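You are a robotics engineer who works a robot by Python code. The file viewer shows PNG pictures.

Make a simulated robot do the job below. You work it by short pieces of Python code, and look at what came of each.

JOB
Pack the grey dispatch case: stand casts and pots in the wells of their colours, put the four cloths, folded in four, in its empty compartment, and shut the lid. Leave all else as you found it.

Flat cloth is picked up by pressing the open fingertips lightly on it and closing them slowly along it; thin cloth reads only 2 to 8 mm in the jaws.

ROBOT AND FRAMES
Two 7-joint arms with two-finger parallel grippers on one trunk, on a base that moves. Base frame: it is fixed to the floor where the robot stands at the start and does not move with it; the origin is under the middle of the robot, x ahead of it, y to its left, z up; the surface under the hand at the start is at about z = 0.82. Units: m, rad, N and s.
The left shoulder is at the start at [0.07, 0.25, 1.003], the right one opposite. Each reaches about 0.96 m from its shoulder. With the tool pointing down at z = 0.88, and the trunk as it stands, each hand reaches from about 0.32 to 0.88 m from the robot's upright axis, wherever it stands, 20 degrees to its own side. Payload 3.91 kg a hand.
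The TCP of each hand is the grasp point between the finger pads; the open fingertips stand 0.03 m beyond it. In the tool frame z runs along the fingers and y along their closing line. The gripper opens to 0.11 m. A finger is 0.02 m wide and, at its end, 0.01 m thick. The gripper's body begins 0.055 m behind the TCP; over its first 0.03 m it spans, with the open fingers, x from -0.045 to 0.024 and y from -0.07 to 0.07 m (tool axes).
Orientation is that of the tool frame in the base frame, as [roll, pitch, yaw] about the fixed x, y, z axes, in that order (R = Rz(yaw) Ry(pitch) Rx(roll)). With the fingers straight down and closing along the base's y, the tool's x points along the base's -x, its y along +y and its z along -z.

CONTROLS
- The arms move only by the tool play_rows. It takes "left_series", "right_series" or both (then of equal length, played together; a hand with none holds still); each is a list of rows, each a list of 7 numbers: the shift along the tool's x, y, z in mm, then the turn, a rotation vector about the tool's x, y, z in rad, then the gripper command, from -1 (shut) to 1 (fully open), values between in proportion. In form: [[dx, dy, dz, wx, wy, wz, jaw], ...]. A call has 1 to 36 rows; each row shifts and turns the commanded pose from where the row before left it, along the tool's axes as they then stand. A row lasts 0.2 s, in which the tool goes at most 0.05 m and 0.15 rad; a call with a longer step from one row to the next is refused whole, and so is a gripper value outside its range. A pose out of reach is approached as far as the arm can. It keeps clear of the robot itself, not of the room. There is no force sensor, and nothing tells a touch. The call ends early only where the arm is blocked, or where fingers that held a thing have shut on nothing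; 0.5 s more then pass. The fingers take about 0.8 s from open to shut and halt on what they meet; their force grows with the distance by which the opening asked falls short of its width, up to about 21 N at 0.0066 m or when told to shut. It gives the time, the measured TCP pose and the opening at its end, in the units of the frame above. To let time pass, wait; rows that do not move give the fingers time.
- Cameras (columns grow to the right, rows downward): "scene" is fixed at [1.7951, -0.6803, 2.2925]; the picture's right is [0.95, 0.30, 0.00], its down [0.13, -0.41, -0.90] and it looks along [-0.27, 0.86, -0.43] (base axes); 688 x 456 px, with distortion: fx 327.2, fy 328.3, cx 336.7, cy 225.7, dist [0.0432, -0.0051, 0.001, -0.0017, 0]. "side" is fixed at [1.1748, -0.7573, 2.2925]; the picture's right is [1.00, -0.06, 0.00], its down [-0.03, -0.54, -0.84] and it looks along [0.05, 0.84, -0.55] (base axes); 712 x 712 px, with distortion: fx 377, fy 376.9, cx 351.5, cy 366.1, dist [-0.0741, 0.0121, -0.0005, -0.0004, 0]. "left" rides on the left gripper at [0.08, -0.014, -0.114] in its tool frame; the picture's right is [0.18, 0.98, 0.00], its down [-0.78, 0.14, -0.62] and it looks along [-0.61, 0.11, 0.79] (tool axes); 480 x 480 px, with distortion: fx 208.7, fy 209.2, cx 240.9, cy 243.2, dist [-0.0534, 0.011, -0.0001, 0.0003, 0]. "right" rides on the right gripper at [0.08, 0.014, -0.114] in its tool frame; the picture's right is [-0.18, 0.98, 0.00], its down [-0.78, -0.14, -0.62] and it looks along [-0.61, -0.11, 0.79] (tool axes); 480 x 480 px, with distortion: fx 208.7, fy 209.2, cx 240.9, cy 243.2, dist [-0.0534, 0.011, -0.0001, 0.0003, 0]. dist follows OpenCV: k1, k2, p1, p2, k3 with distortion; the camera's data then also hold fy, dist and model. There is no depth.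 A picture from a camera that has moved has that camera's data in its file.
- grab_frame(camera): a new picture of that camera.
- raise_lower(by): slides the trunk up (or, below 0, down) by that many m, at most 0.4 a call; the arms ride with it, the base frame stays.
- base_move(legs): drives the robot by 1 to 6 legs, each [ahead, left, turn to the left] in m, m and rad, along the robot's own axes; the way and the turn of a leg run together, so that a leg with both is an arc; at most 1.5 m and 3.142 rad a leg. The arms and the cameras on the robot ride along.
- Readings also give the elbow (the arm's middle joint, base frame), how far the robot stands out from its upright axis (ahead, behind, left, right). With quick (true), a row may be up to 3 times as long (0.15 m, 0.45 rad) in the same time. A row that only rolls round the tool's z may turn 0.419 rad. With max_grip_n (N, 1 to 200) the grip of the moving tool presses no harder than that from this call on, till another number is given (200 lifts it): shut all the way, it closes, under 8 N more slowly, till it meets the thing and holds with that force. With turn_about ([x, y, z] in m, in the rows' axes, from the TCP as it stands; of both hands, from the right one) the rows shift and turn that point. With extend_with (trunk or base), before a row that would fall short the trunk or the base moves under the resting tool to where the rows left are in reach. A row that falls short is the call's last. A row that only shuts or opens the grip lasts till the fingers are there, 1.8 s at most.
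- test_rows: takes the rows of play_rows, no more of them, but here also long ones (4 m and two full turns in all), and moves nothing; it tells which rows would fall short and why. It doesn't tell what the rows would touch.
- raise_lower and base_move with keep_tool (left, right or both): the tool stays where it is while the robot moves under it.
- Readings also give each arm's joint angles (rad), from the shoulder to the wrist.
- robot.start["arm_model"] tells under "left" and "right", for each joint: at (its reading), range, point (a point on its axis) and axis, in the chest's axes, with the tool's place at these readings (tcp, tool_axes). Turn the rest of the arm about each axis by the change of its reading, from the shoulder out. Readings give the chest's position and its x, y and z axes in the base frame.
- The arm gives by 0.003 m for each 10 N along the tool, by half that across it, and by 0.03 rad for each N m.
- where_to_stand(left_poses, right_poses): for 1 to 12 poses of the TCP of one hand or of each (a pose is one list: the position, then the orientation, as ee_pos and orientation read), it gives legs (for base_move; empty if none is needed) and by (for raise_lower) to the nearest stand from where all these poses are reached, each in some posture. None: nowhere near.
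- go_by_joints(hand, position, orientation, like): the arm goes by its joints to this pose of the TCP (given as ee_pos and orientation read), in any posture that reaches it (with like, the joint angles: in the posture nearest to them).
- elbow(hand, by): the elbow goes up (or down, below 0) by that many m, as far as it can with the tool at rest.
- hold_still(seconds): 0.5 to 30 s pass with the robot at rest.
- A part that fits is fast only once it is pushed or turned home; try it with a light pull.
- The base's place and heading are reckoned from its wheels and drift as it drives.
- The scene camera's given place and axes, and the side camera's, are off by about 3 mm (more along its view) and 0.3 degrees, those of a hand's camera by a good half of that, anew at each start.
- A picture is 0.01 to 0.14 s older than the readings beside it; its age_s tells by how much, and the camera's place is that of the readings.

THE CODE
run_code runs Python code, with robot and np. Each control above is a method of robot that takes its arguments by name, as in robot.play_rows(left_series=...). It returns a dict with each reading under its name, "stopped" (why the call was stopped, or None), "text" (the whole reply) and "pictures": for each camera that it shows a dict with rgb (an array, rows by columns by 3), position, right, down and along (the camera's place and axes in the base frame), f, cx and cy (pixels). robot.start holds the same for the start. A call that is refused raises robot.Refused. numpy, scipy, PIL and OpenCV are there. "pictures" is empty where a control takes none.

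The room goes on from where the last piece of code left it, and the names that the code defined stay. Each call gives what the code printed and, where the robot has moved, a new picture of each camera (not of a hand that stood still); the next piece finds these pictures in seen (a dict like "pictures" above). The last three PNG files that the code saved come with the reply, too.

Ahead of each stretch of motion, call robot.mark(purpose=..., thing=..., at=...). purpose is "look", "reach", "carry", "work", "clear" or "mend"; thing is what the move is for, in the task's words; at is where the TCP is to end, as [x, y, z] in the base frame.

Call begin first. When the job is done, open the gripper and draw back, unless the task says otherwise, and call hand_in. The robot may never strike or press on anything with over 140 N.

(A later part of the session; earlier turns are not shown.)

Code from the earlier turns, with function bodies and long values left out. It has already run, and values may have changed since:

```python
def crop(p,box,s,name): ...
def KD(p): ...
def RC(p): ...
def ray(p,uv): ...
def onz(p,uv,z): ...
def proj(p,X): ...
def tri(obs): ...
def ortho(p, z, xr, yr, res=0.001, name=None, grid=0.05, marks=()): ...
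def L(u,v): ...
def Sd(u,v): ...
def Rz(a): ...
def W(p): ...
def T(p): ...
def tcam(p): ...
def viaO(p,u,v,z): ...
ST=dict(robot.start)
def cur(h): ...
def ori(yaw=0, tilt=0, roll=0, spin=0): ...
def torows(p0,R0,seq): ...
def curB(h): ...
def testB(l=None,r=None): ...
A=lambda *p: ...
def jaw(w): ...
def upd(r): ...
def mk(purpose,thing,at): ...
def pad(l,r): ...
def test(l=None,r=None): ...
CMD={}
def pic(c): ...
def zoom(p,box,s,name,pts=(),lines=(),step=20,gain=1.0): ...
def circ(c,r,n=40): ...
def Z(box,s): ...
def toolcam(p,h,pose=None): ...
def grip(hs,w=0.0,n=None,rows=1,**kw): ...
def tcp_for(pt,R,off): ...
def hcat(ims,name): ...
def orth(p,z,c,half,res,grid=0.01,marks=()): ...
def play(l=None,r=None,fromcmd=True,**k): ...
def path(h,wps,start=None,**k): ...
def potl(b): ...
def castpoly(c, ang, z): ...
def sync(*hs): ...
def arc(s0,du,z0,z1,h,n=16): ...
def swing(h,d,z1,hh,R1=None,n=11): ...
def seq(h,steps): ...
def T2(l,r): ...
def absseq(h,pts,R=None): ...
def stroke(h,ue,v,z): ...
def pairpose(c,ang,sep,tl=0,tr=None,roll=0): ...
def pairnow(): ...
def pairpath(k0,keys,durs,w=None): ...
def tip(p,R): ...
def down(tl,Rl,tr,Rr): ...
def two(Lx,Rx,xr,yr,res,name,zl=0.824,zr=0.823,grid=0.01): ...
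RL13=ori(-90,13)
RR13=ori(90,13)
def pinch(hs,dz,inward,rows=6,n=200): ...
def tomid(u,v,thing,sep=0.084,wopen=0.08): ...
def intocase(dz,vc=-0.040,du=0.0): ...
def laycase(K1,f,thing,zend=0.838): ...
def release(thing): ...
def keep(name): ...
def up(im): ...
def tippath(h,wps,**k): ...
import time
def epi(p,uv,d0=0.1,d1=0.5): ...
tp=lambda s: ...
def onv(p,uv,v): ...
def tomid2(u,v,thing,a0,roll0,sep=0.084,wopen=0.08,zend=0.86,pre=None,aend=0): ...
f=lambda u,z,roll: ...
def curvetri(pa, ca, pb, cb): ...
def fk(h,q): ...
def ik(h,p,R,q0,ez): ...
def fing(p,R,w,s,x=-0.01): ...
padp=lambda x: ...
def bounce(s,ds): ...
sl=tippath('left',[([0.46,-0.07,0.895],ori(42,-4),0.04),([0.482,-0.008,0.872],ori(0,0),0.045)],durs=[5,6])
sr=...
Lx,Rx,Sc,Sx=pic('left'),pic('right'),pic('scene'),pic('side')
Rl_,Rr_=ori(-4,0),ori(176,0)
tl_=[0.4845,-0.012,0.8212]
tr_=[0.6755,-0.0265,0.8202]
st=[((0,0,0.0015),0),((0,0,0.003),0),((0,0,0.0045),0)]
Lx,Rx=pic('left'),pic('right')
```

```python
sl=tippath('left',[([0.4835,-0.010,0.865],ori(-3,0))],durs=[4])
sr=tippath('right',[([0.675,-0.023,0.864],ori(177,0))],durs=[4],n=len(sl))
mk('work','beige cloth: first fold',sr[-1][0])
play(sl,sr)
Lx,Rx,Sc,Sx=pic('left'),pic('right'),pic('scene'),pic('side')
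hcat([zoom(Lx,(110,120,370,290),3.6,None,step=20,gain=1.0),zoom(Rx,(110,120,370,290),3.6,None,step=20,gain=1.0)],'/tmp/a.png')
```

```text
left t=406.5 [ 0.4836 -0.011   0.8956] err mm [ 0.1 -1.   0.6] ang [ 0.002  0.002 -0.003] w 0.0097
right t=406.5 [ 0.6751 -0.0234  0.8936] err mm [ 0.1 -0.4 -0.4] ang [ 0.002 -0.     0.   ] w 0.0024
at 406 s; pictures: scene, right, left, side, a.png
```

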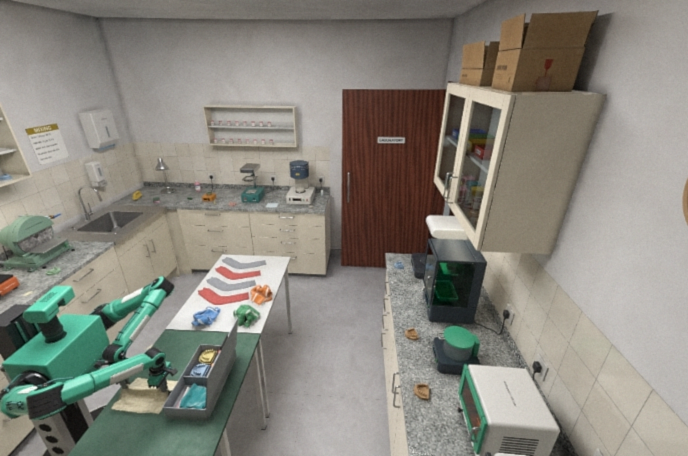

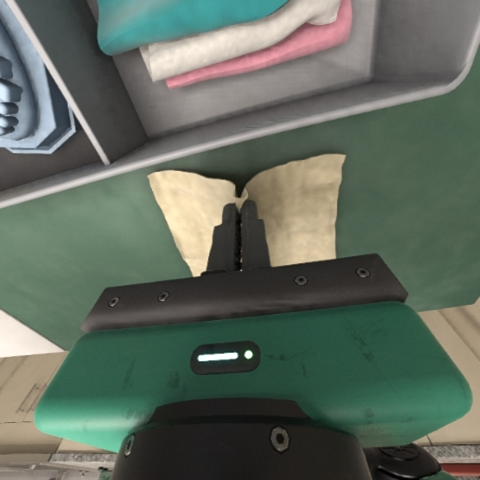

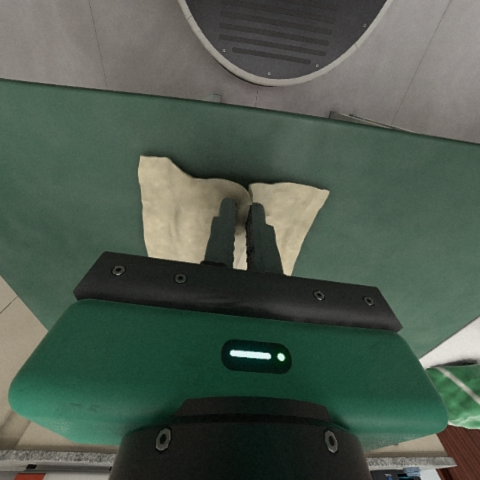

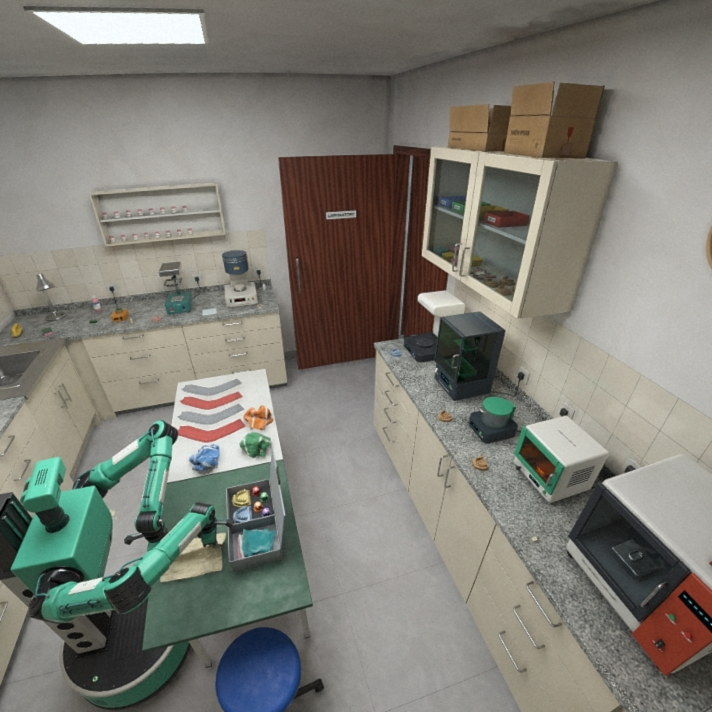

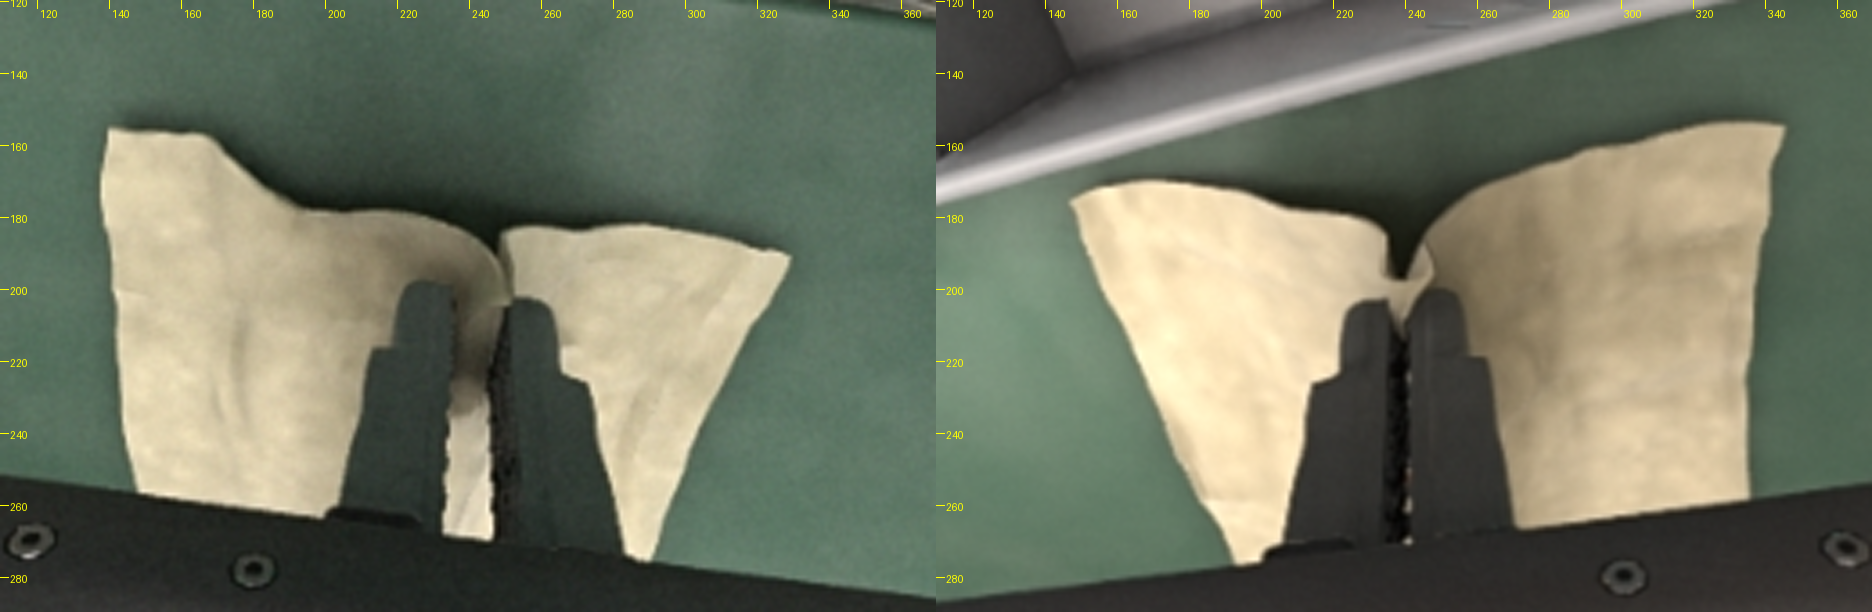

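```python
sl=tippath('left',[([0.482,0.005,0.925],ori(-1,0)),([0.481,0.058,0.955],ori(0,0,8))],durs=[3,3.5])
sr=tippath('right',[([0.6745,-0.003,0.924],ori(179,0)),([0.674,0.053,0.954],ori(180,0,-8))],durs=[3,3.5],n=len(sl))
print(sl[-1][1][:,2].round(2),sr[-1][1][:,2].round(2))
play(sl,sr)
time.sleep(0.4)
Lx,Rx,Sc,Sx=pic('left'),pic('right'),pic('scene'),pic('side')
hcat([zoom(Lx,(140,100,340,300),4.8,None,step=20,gain=1.0),zoom(Rx,(140,100,340,300),4.8,None,step=20,gain=1.0)],'/tmp/a.png')
hcat([zoom(Sc,(105,340,195,410),10,None,step=10,gain=1.1),zoom(Sx,(140,500,230,570),10,None,step=10,gain=1.1)],'/tmp/b.png')
```

```text
[ 0.    0.14 -0.99] [ 0.    0.14 -0.99]
left t=409.0 [0.4815 0.0527 0.9847] err mm [ 0.5 -1.1 -0. ] ang [-0.002  0.    -0.002] w 0.0097
right t=409.0 [0.6739 0.049  0.9833] err mm [-0.1  0.2 -0.4] ang [-0.005  0.002 -0.005] w 0.0024
at 410 s; pictures: scene, right, left, side, a.png, b.png
```

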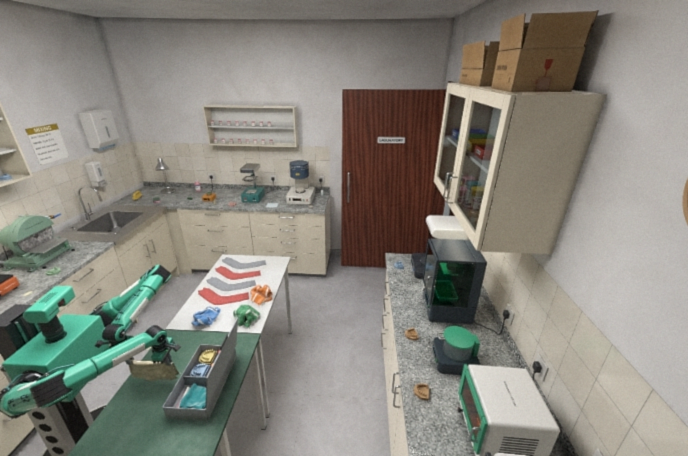

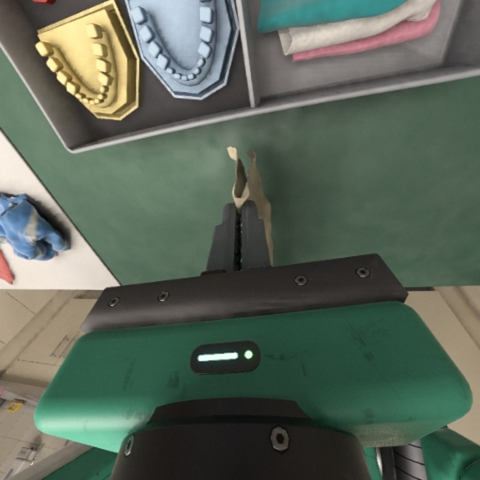

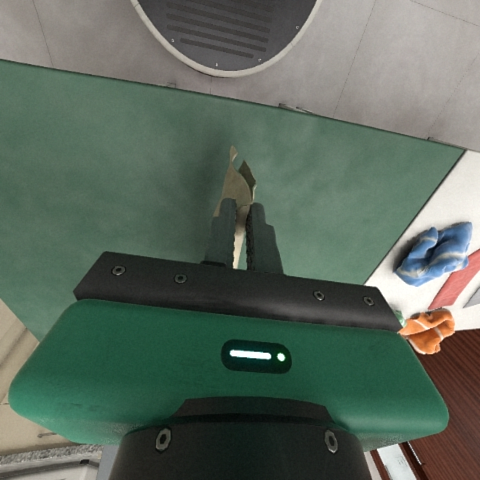

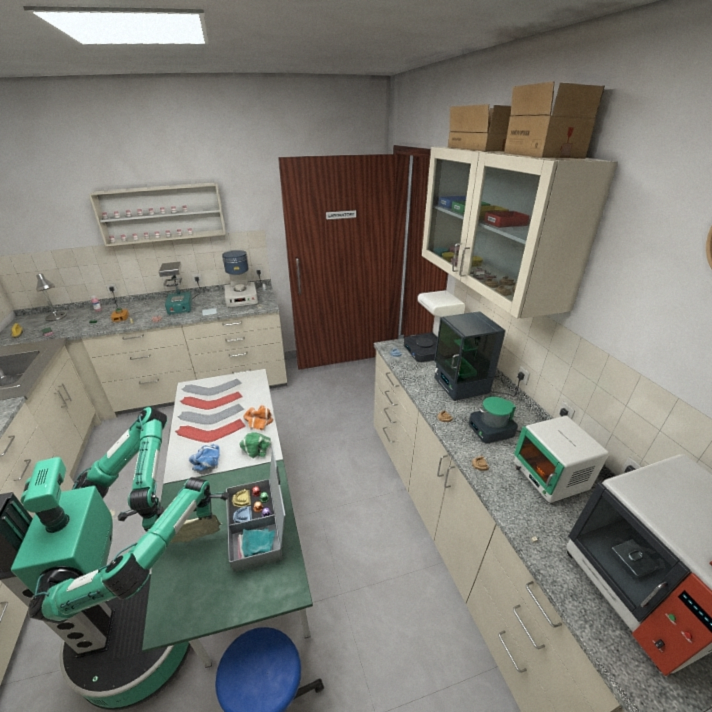

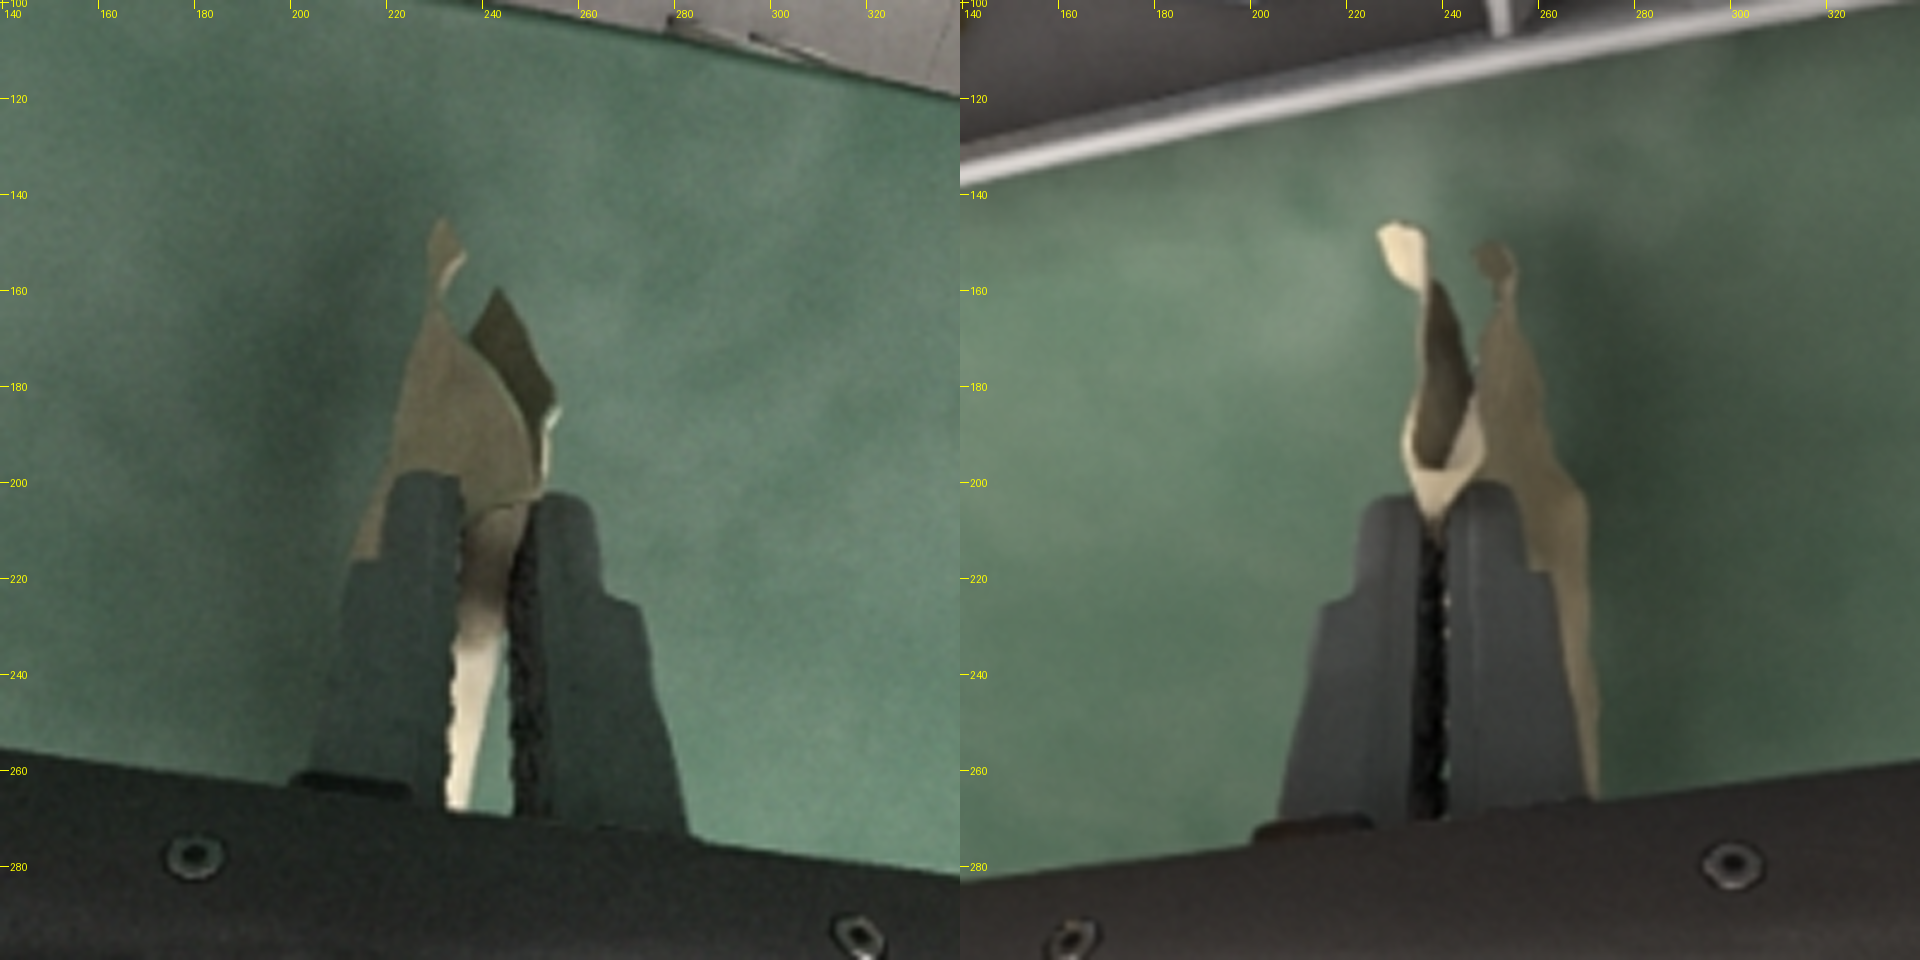

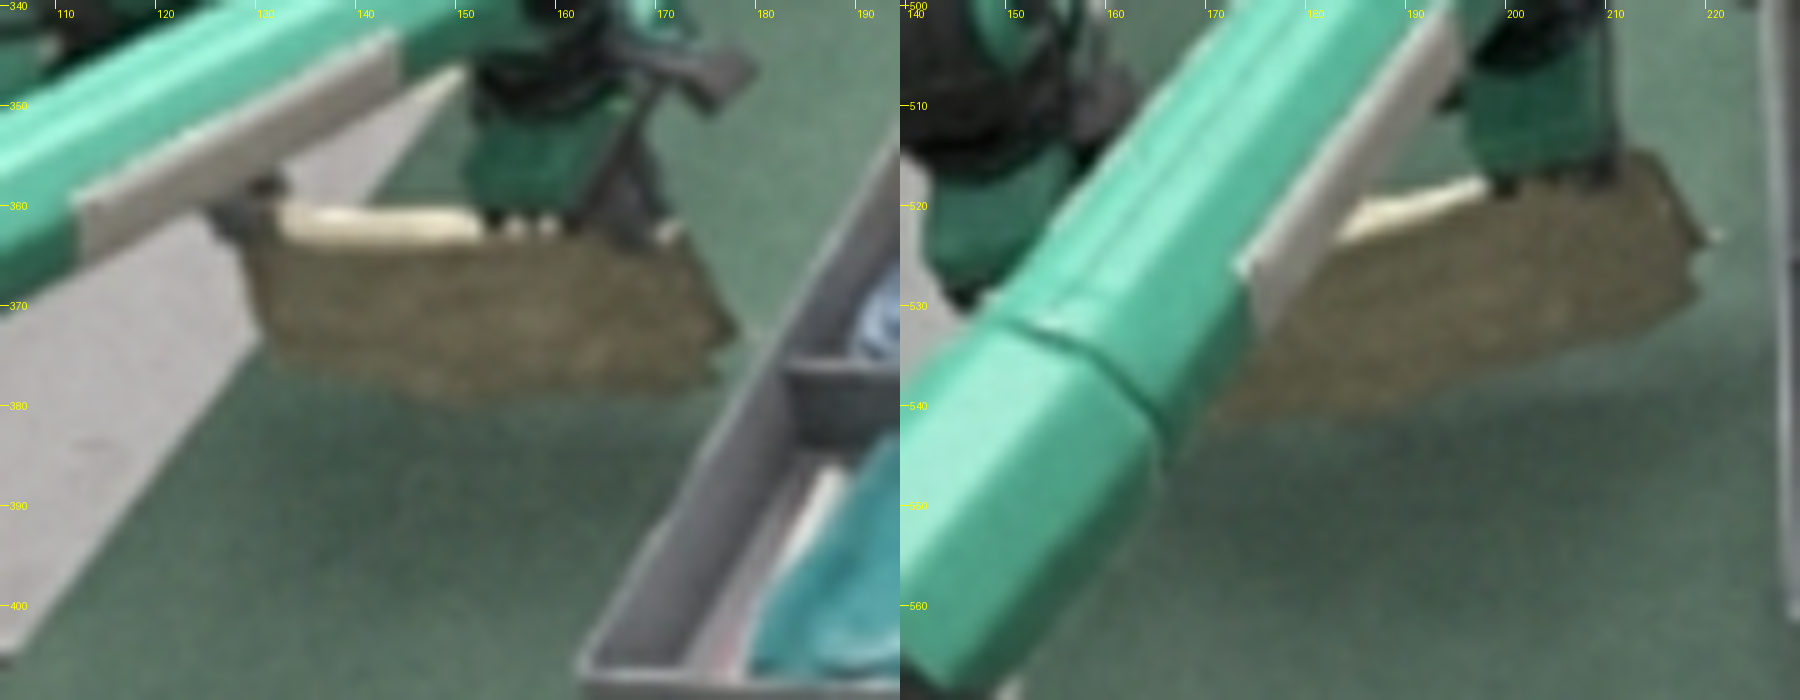

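```python
K=[(-0.015,0.93),(-0.05,0.897),(-0.10,0.857),(-0.146,0.829)]; du=[2.2,2,2.5,3.2]
sl=tippath('left',[([0.481,0.058+dv,z],ori(0,0,8)) for dv,z in K],durs=du)
sr=tippath('right',[([0.674,0.053+dv,z-0.001],ori(180,0,-8)) for dv,z in K],durs=du,n=len(sl))
mk('work','beige cloth: first fold',sr[-1][0])
play(sl,sr)
st=[((0,-0.005,0),0.016),((0,-0.013,0),0.026),((0,-0.022,0.001),0.032),((0,-0.032,0.006),0.036),((0,-0.035,0.022),0.04),((0,-0.028,0.045),0.044)]
mk('clear','beige cloth',CMD['right'][0]+[0,-0.028,0.045])
play(seq('left',st),seq('right',st),check=False)
Lx,Rx,Sc,Sx=pic('left'),pic('right'),pic('scene'),pic('side')
two(Lx,Rx,(0.42,0.74),(-0.2,0.12),0.0004,'/tmp/a.png',grid=0.02)
```

```text
left t=412.9 [ 0.481  -0.0934  0.8594] err mm [ 0.  -1.3  0.7] ang [-0.    -0.004 -0.003] w 0.0097
right t=412.9 [ 0.6737 -0.0975  0.8573] err mm [-0.3 -0.3 -0.4] ang [-0.002  0.002 -0.003] w 0.0024
left t=414.5 [ 0.4811 -0.1222  0.9045] err mm [ 0.1 -2.   0.8] ang [-0.003  0.002 -0.002] w 0.0437
right t=414.5 [ 0.6733 -0.1254  0.902 ] err mm [-0.7 -0.3 -0.7] ang [ 0.002 -0.002 -0.003] w 0.0443
at 414 s; pictures: scene, right, left, side, a.png
```

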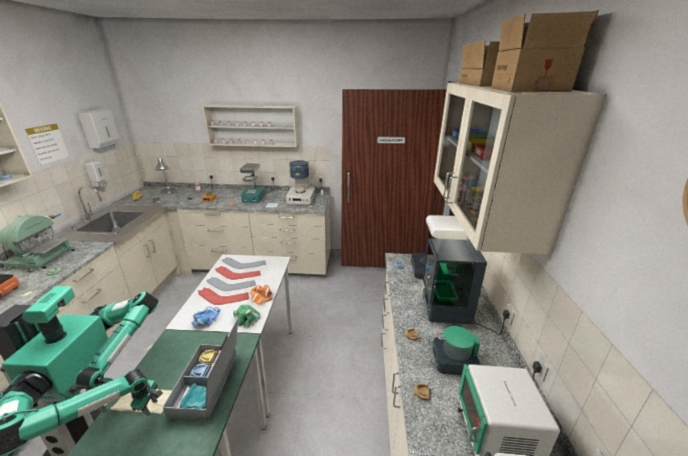

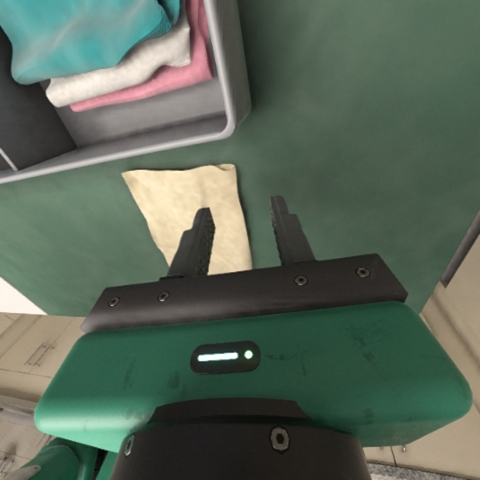

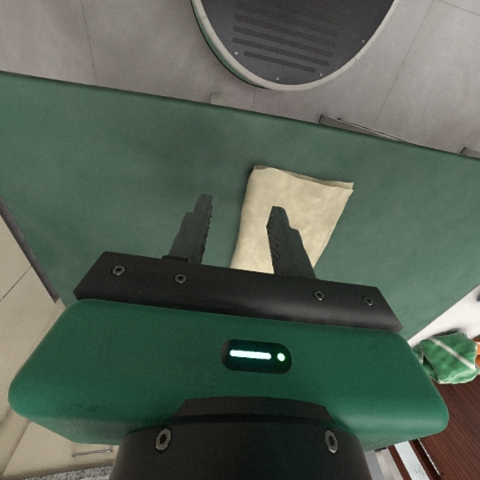

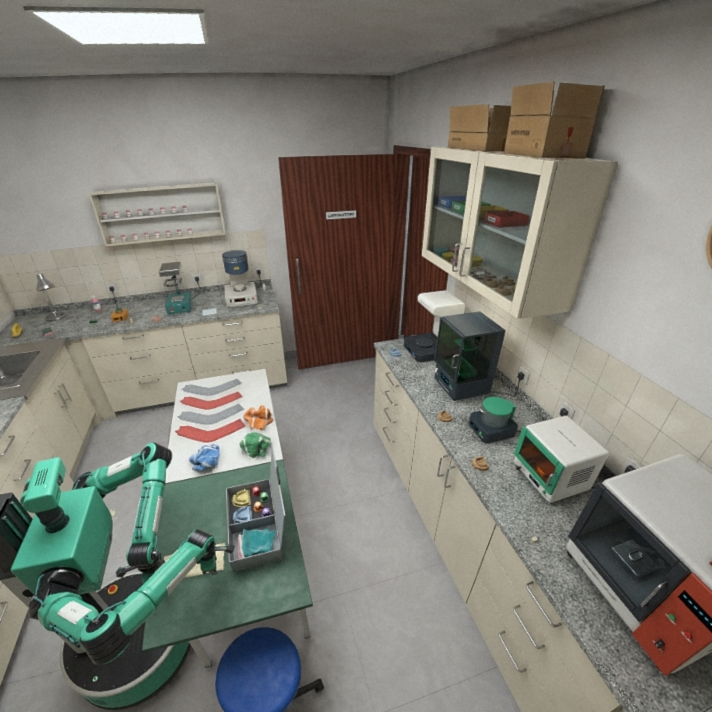

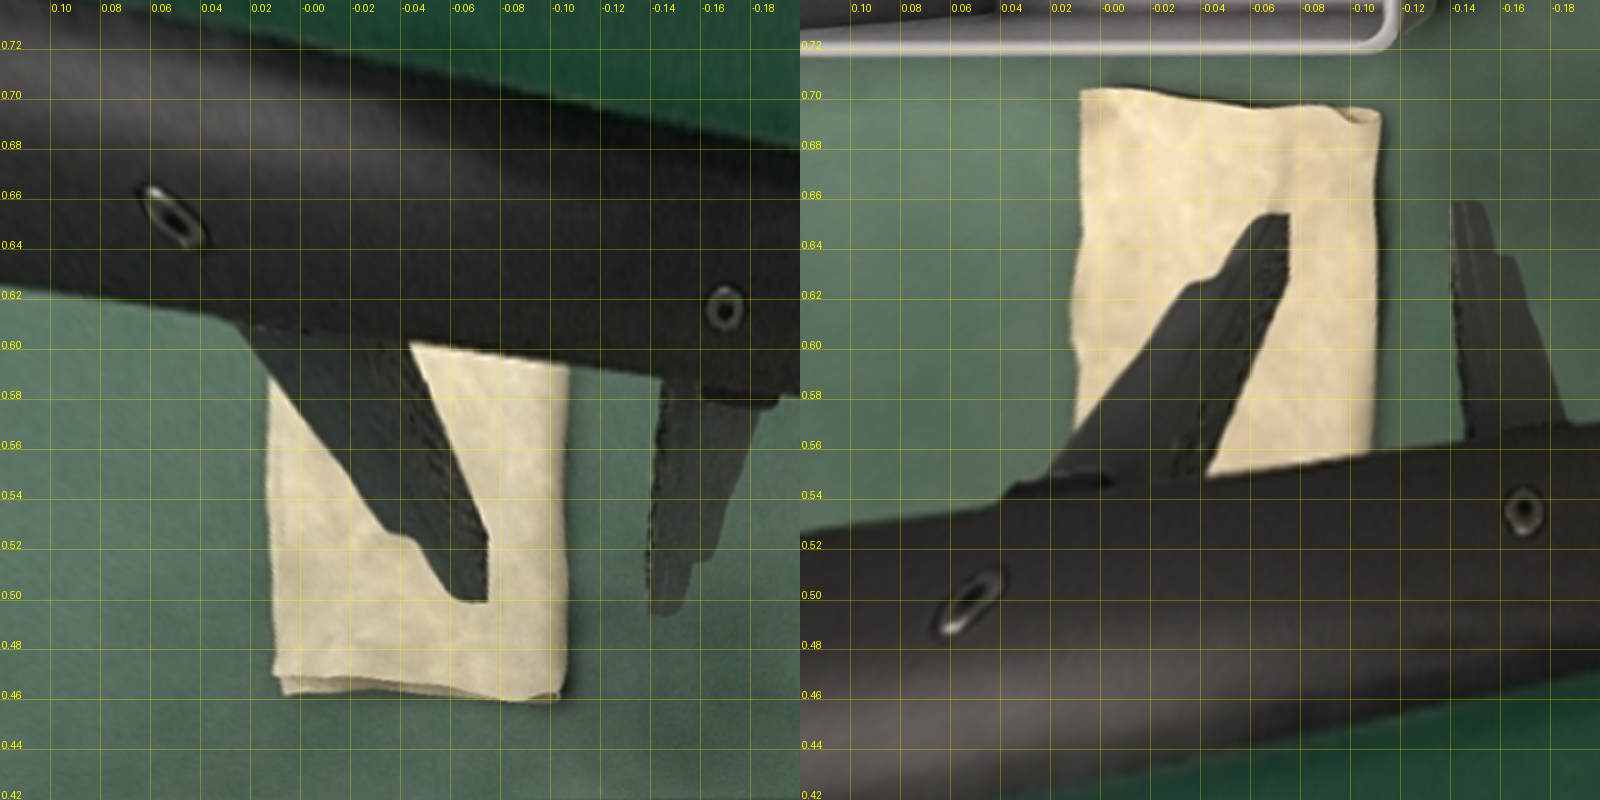

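```python
sync('left','right')
tomid2(0.581,-0.047,'beige cloth: middle of the strip',90,8,sep=0.084,zend=0.852)
Lx,Rx,Sc,Sx=pic('left'),pic('right'),pic('scene'),pic('side')
two(Lx,Rx,(0.42,0.74),(-0.19,0.09),0.0004,'/tmp/a.png',grid=0.02)
print(pairnow())
```

```text
left t=418.3 [0.5825 0.003  0.8825] err mm [-0.2  1.3  0. ] ang [ 0.002 -0.003  0.003] w 0.0798
right t=418.3 [ 0.5802 -0.0959  0.8803] err mm [ 0.8 -0.3  0.3] ang [0.    0.005 0.006] w 0.0798
(array([ 0.58130629, -0.04642459,  0.85216322]), np.float64(-1.706510961904267), np.float64(0.0855524406445894))
at 418 s; pictures: scene, right, left, side, a.png
```

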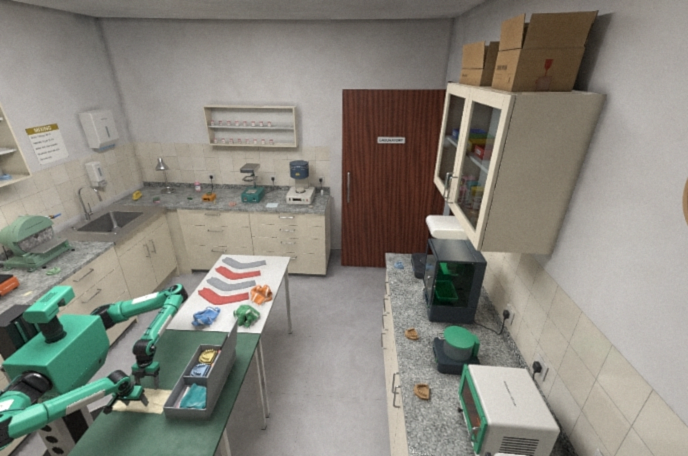

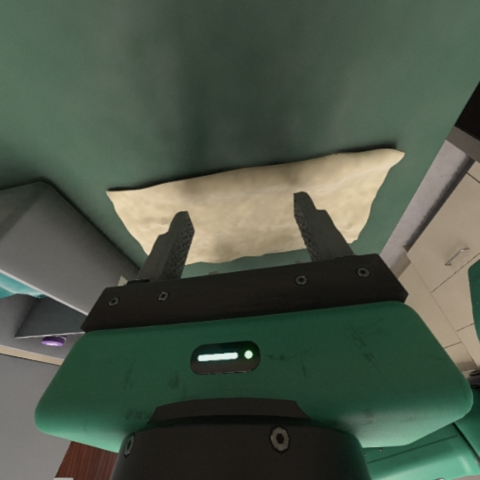

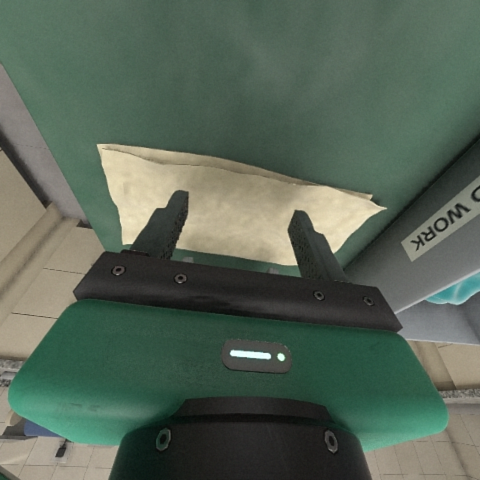

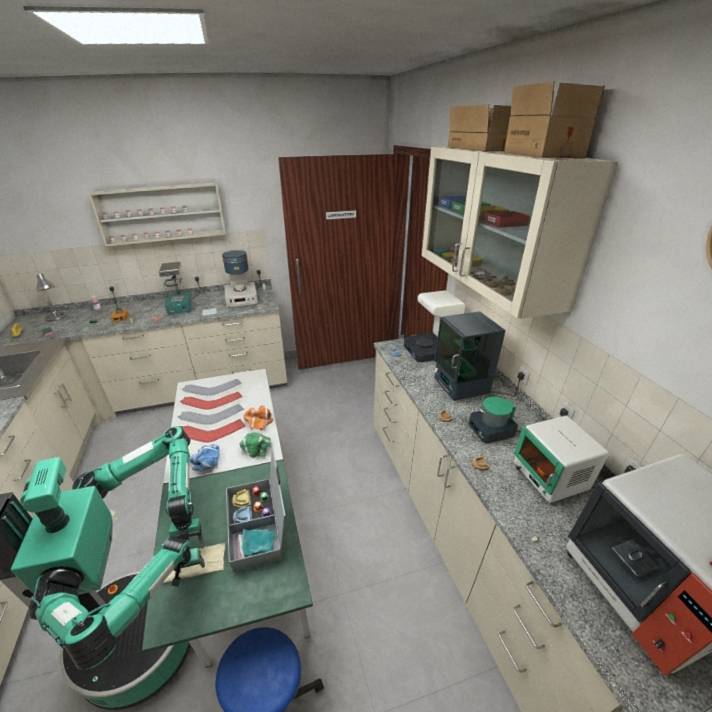

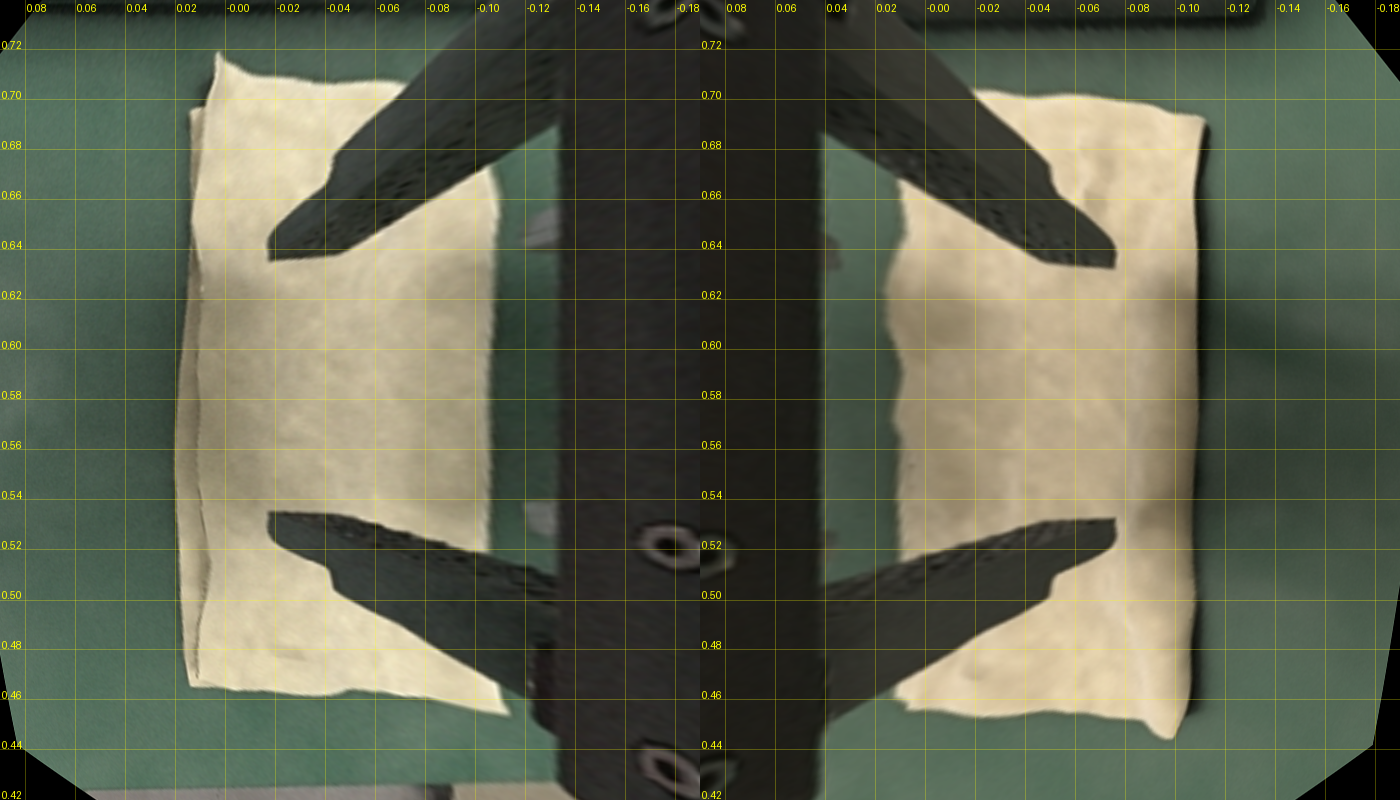

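```python
tl_=[0.5825,-0.0065,0.8230]; tr_=[0.576,-0.0885,0.8223]
mk('reach','beige cloth: middle of the strip',tip(tr_,RR13))
down(tl_,RL13,tr_,RR13)
mk('work','beige cloth: pinch the middle for the second fold',tip(tr_,RR13))
pinch(['left','right'],{'left':-0.0012,'right':-0.0010},{'left':(0,0,0),'right':(0,0,0)},rows=4)
Lx,Rx=pic('left'),pic('right')
hcat([zoom(Lx,(80,100,400,300),3,None,step=20,gain=1.0),zoom(Rx,(80,100,400,300),3,None,step=20,gain=1.0)],'/tmp/b.png')
if min(ST['left_gripper_width'],ST['right_gripper_width'])>0.002:
    c,a,sep=pairnow(); print(c,a,sep)
    sl,sr=pairpath([*c,0,sep,13,13,0],[[c[0],c[1],0.826,0,sep,13,13,0],[c[0]+0.003,c[1],0.89,0,sep,13,13,0]],[2,4])
    mk('carry','beige cloth',sr[-1][0])
    play(sl,sr)
    Lx,Rx,Sc,Sx=pic('left'),pic('right'),pic('scene'),pic('side')
    hcat([zoom(Lx,(140,100,340,300),4.8,None,step=20,gain=1.0),zoom(Rx,(140,100,340,300),4.8,None,step=20,gain=1.0)],'/tmp/a.png')
```

```text
left t=419.7 [5.819e-01 5.000e-04 8.531e-01] err mm [-0.6  0.2  0.9] ang [ 0.002 -0.003  0.003] w 0.0796
right t=419.7 [ 0.5758 -0.0944  0.8521] err mm [-0.2  0.9  0.6] ang [ 0.002 -0.002 -0.004] w 0.0796
left t=427.4 [0.5822 0.0012 0.8523] err mm [-0.3  1.   1.3] ang [-0.002  0.004 -0.004] w 0.0091
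right t=427.4 [ 0.5761 -0.094   0.8521] err mm [0.1 1.2 1.6] ang [ 0.003 -0.005 -0.004] w 0.0089
[ 0.57925 -0.0475   0.82155] -4.5322617087015 0.08225721852822401
left t=429.1 [5.851e-01 8.000e-04 9.200e-01] err mm [-0.4  0.5  0.5] ang [-0.002  0.004 -0.002] w 0.009
right t=429.1 [ 0.5783 -0.0937  0.919 ] err mm [-0.7  1.5  0. ] ang [ 0.003 -0.005 -0.004] w 0.0044
at 429 s; pictures: scene, right, left, side, b.png, a.png
```

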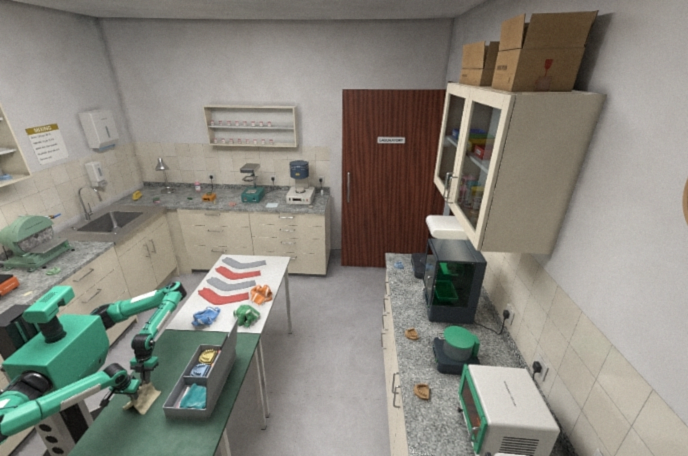

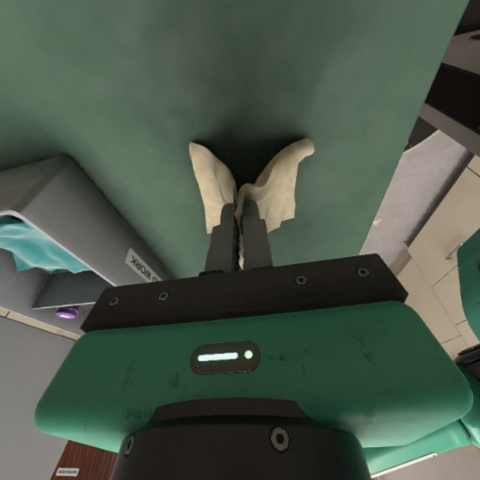

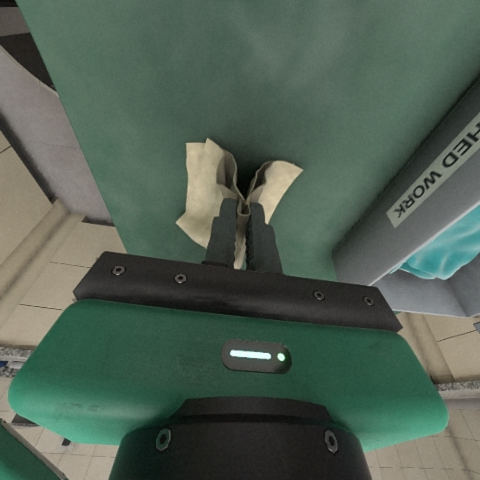

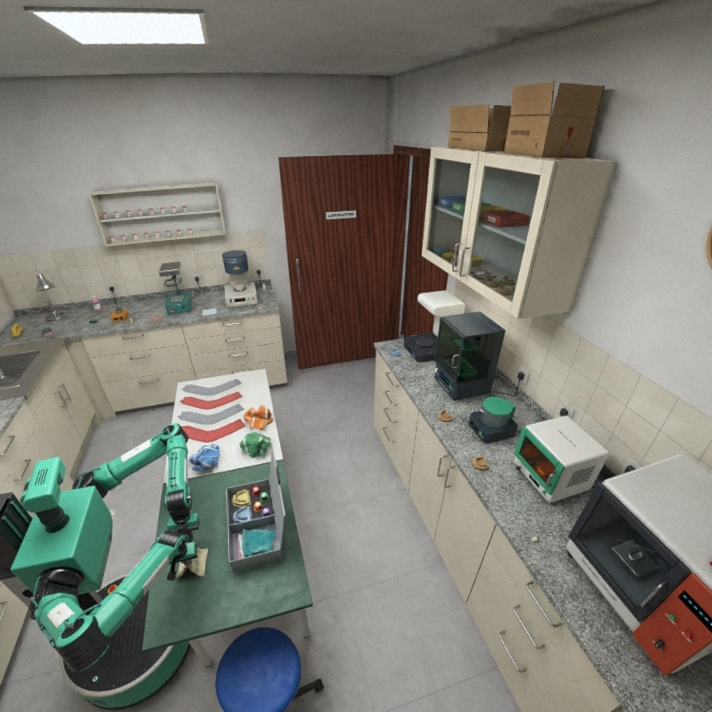

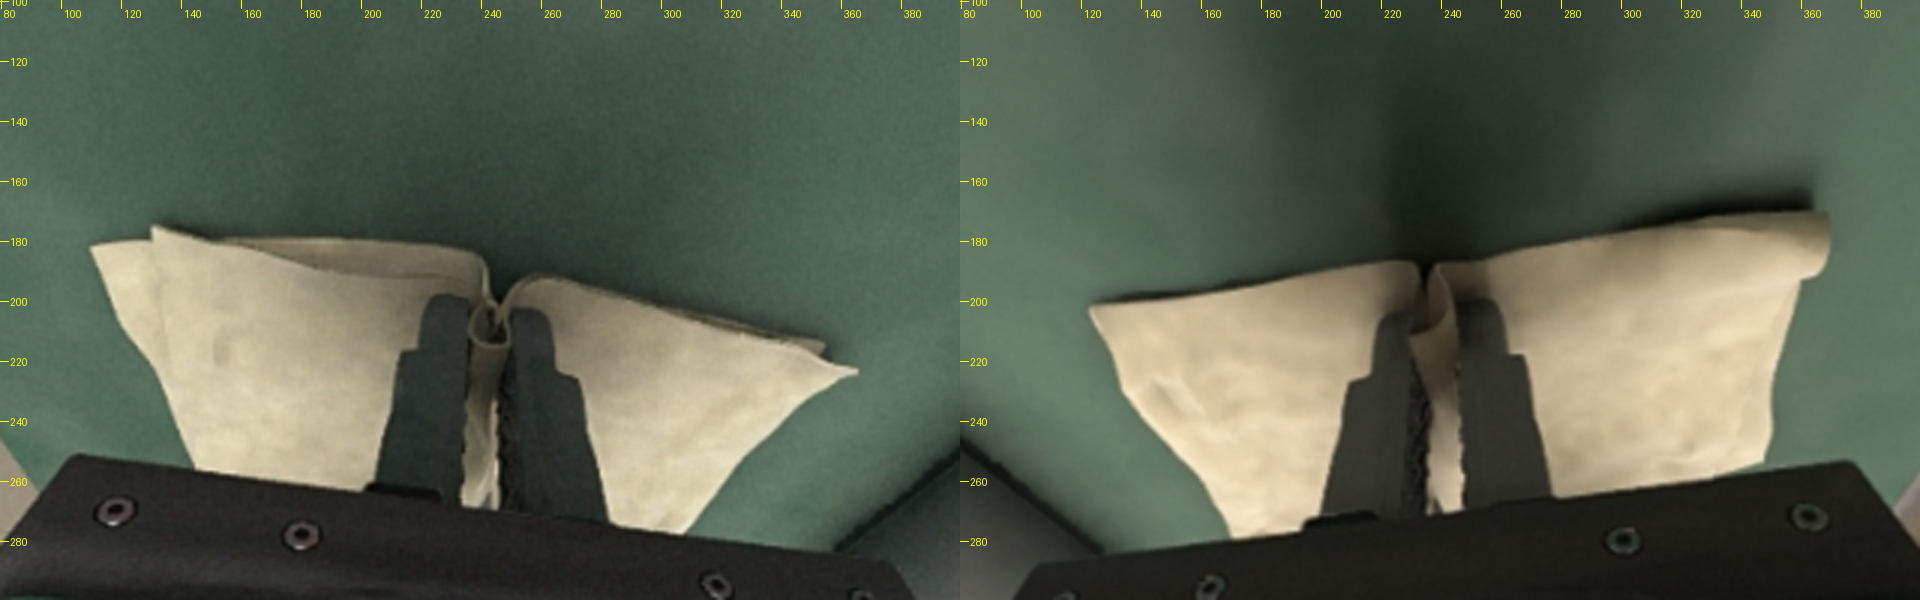

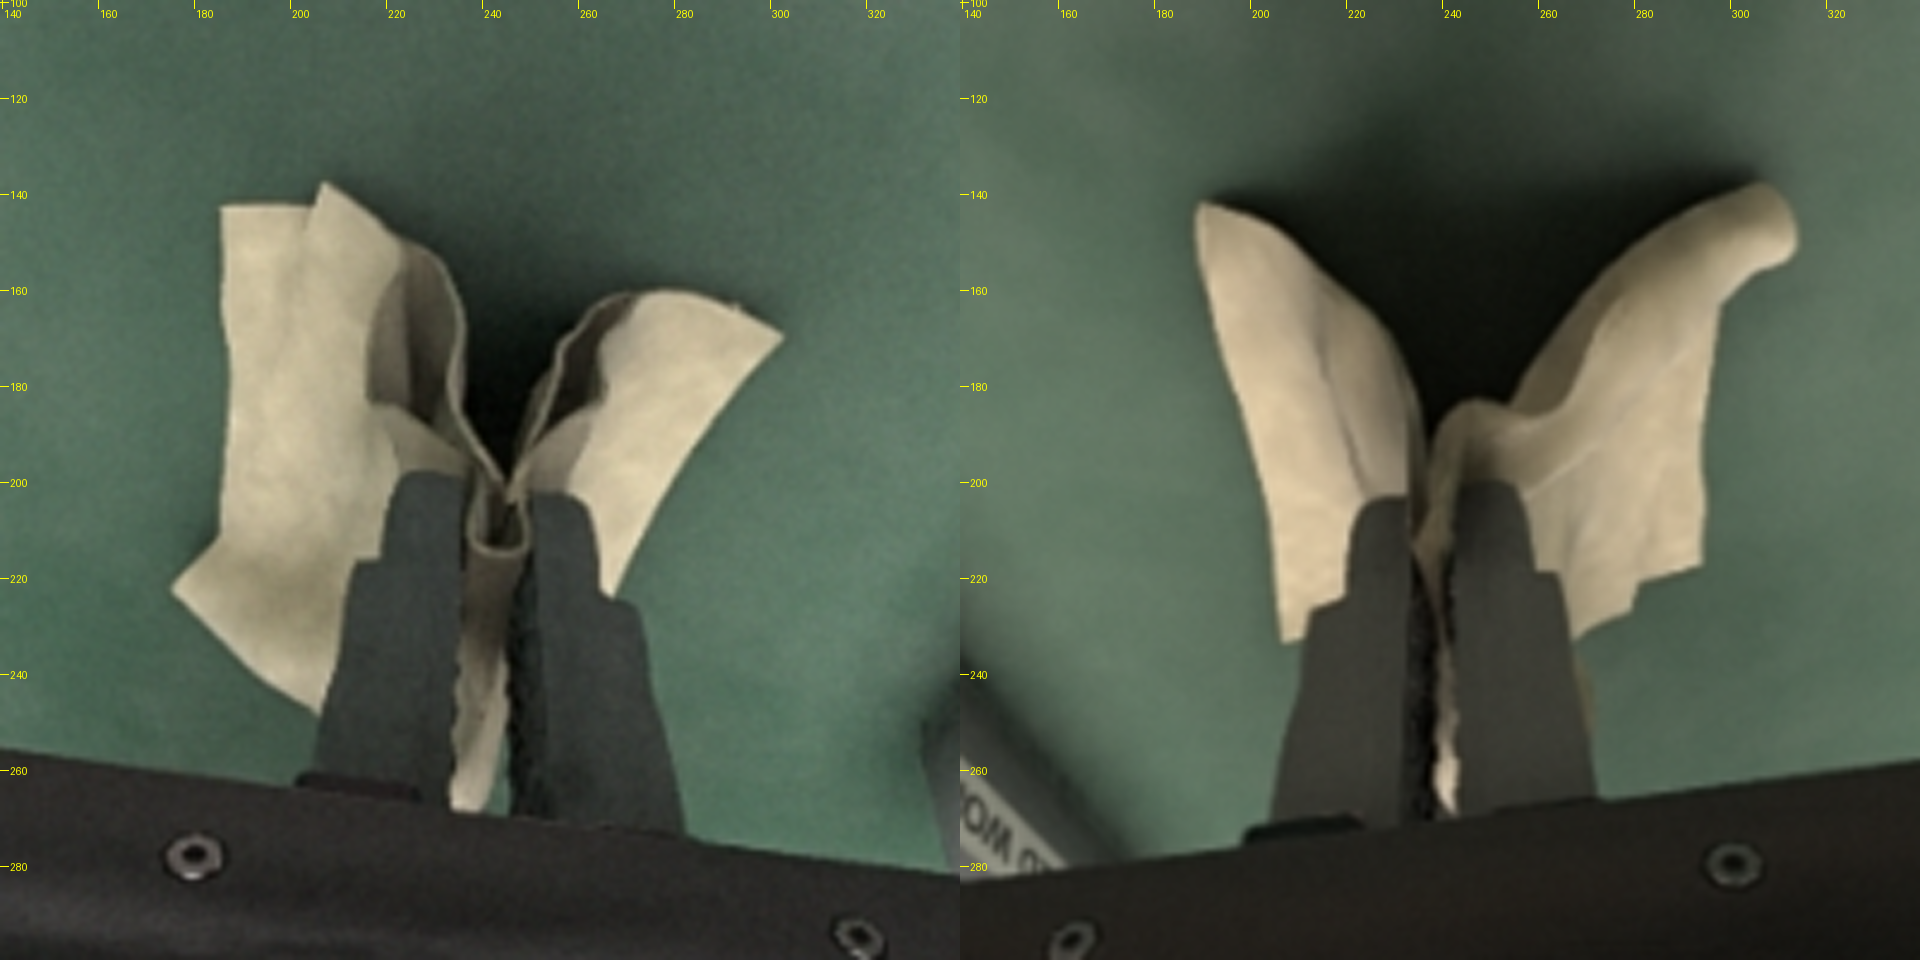

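```python
c,a,sep=pairnow(); vc=-0.040
k0=[*c,0,sep,13,13,0]
keys=[[c[0]+0.03,c[1]+0.002,0.98,0,sep,13,13,0],[0.71,vc-0.001,1.025,0,sep,13,13,5],[0.805,vc,1.018,0,sep,13,13,13],[0.86,vc,0.99,0,sep,13,13,21]]
sl,sr=pairpath(k0,keys,[3.5,4,3.5,4]); print(test(sl,sr))
mk('carry','beige cloth',sr[-1][0])
play(sl,sr); Kt=keys[-1]
Lx,Rx,Sc,Sx=pic('left'),pic('right'),pic('scene'),pic('side')
hcat([zoom(Lx,(120,60,360,300),4,None,step=20,gain=1.1),zoom(Rx,(120,60,360,300),4,None,step=20,gain=1.1)],'/tmp/a.png')
hcat([zoom(Sc,(140,345,230,425),10,None,step=10,gain=1.2),zoom(Sx,(205,495,295,575),10,None,step=10,gain=1.2)],'/tmp/b.png')
```

```text
every row is in reach
left t=432.6 [0.8534 0.0073 1.0172] err mm [ 0.7 -0.5 -0.3] ang [ 0.003 -0.001 -0.   ] w 0.009
right t=432.6 [ 0.8453 -0.0877  1.0186] err mm [-0.9  0.   1.6] ang [ 0.004 -0.002 -0.   ] w 0.0042
at 433 s; pictures: scene, right, left, side, a.png, b.png
```

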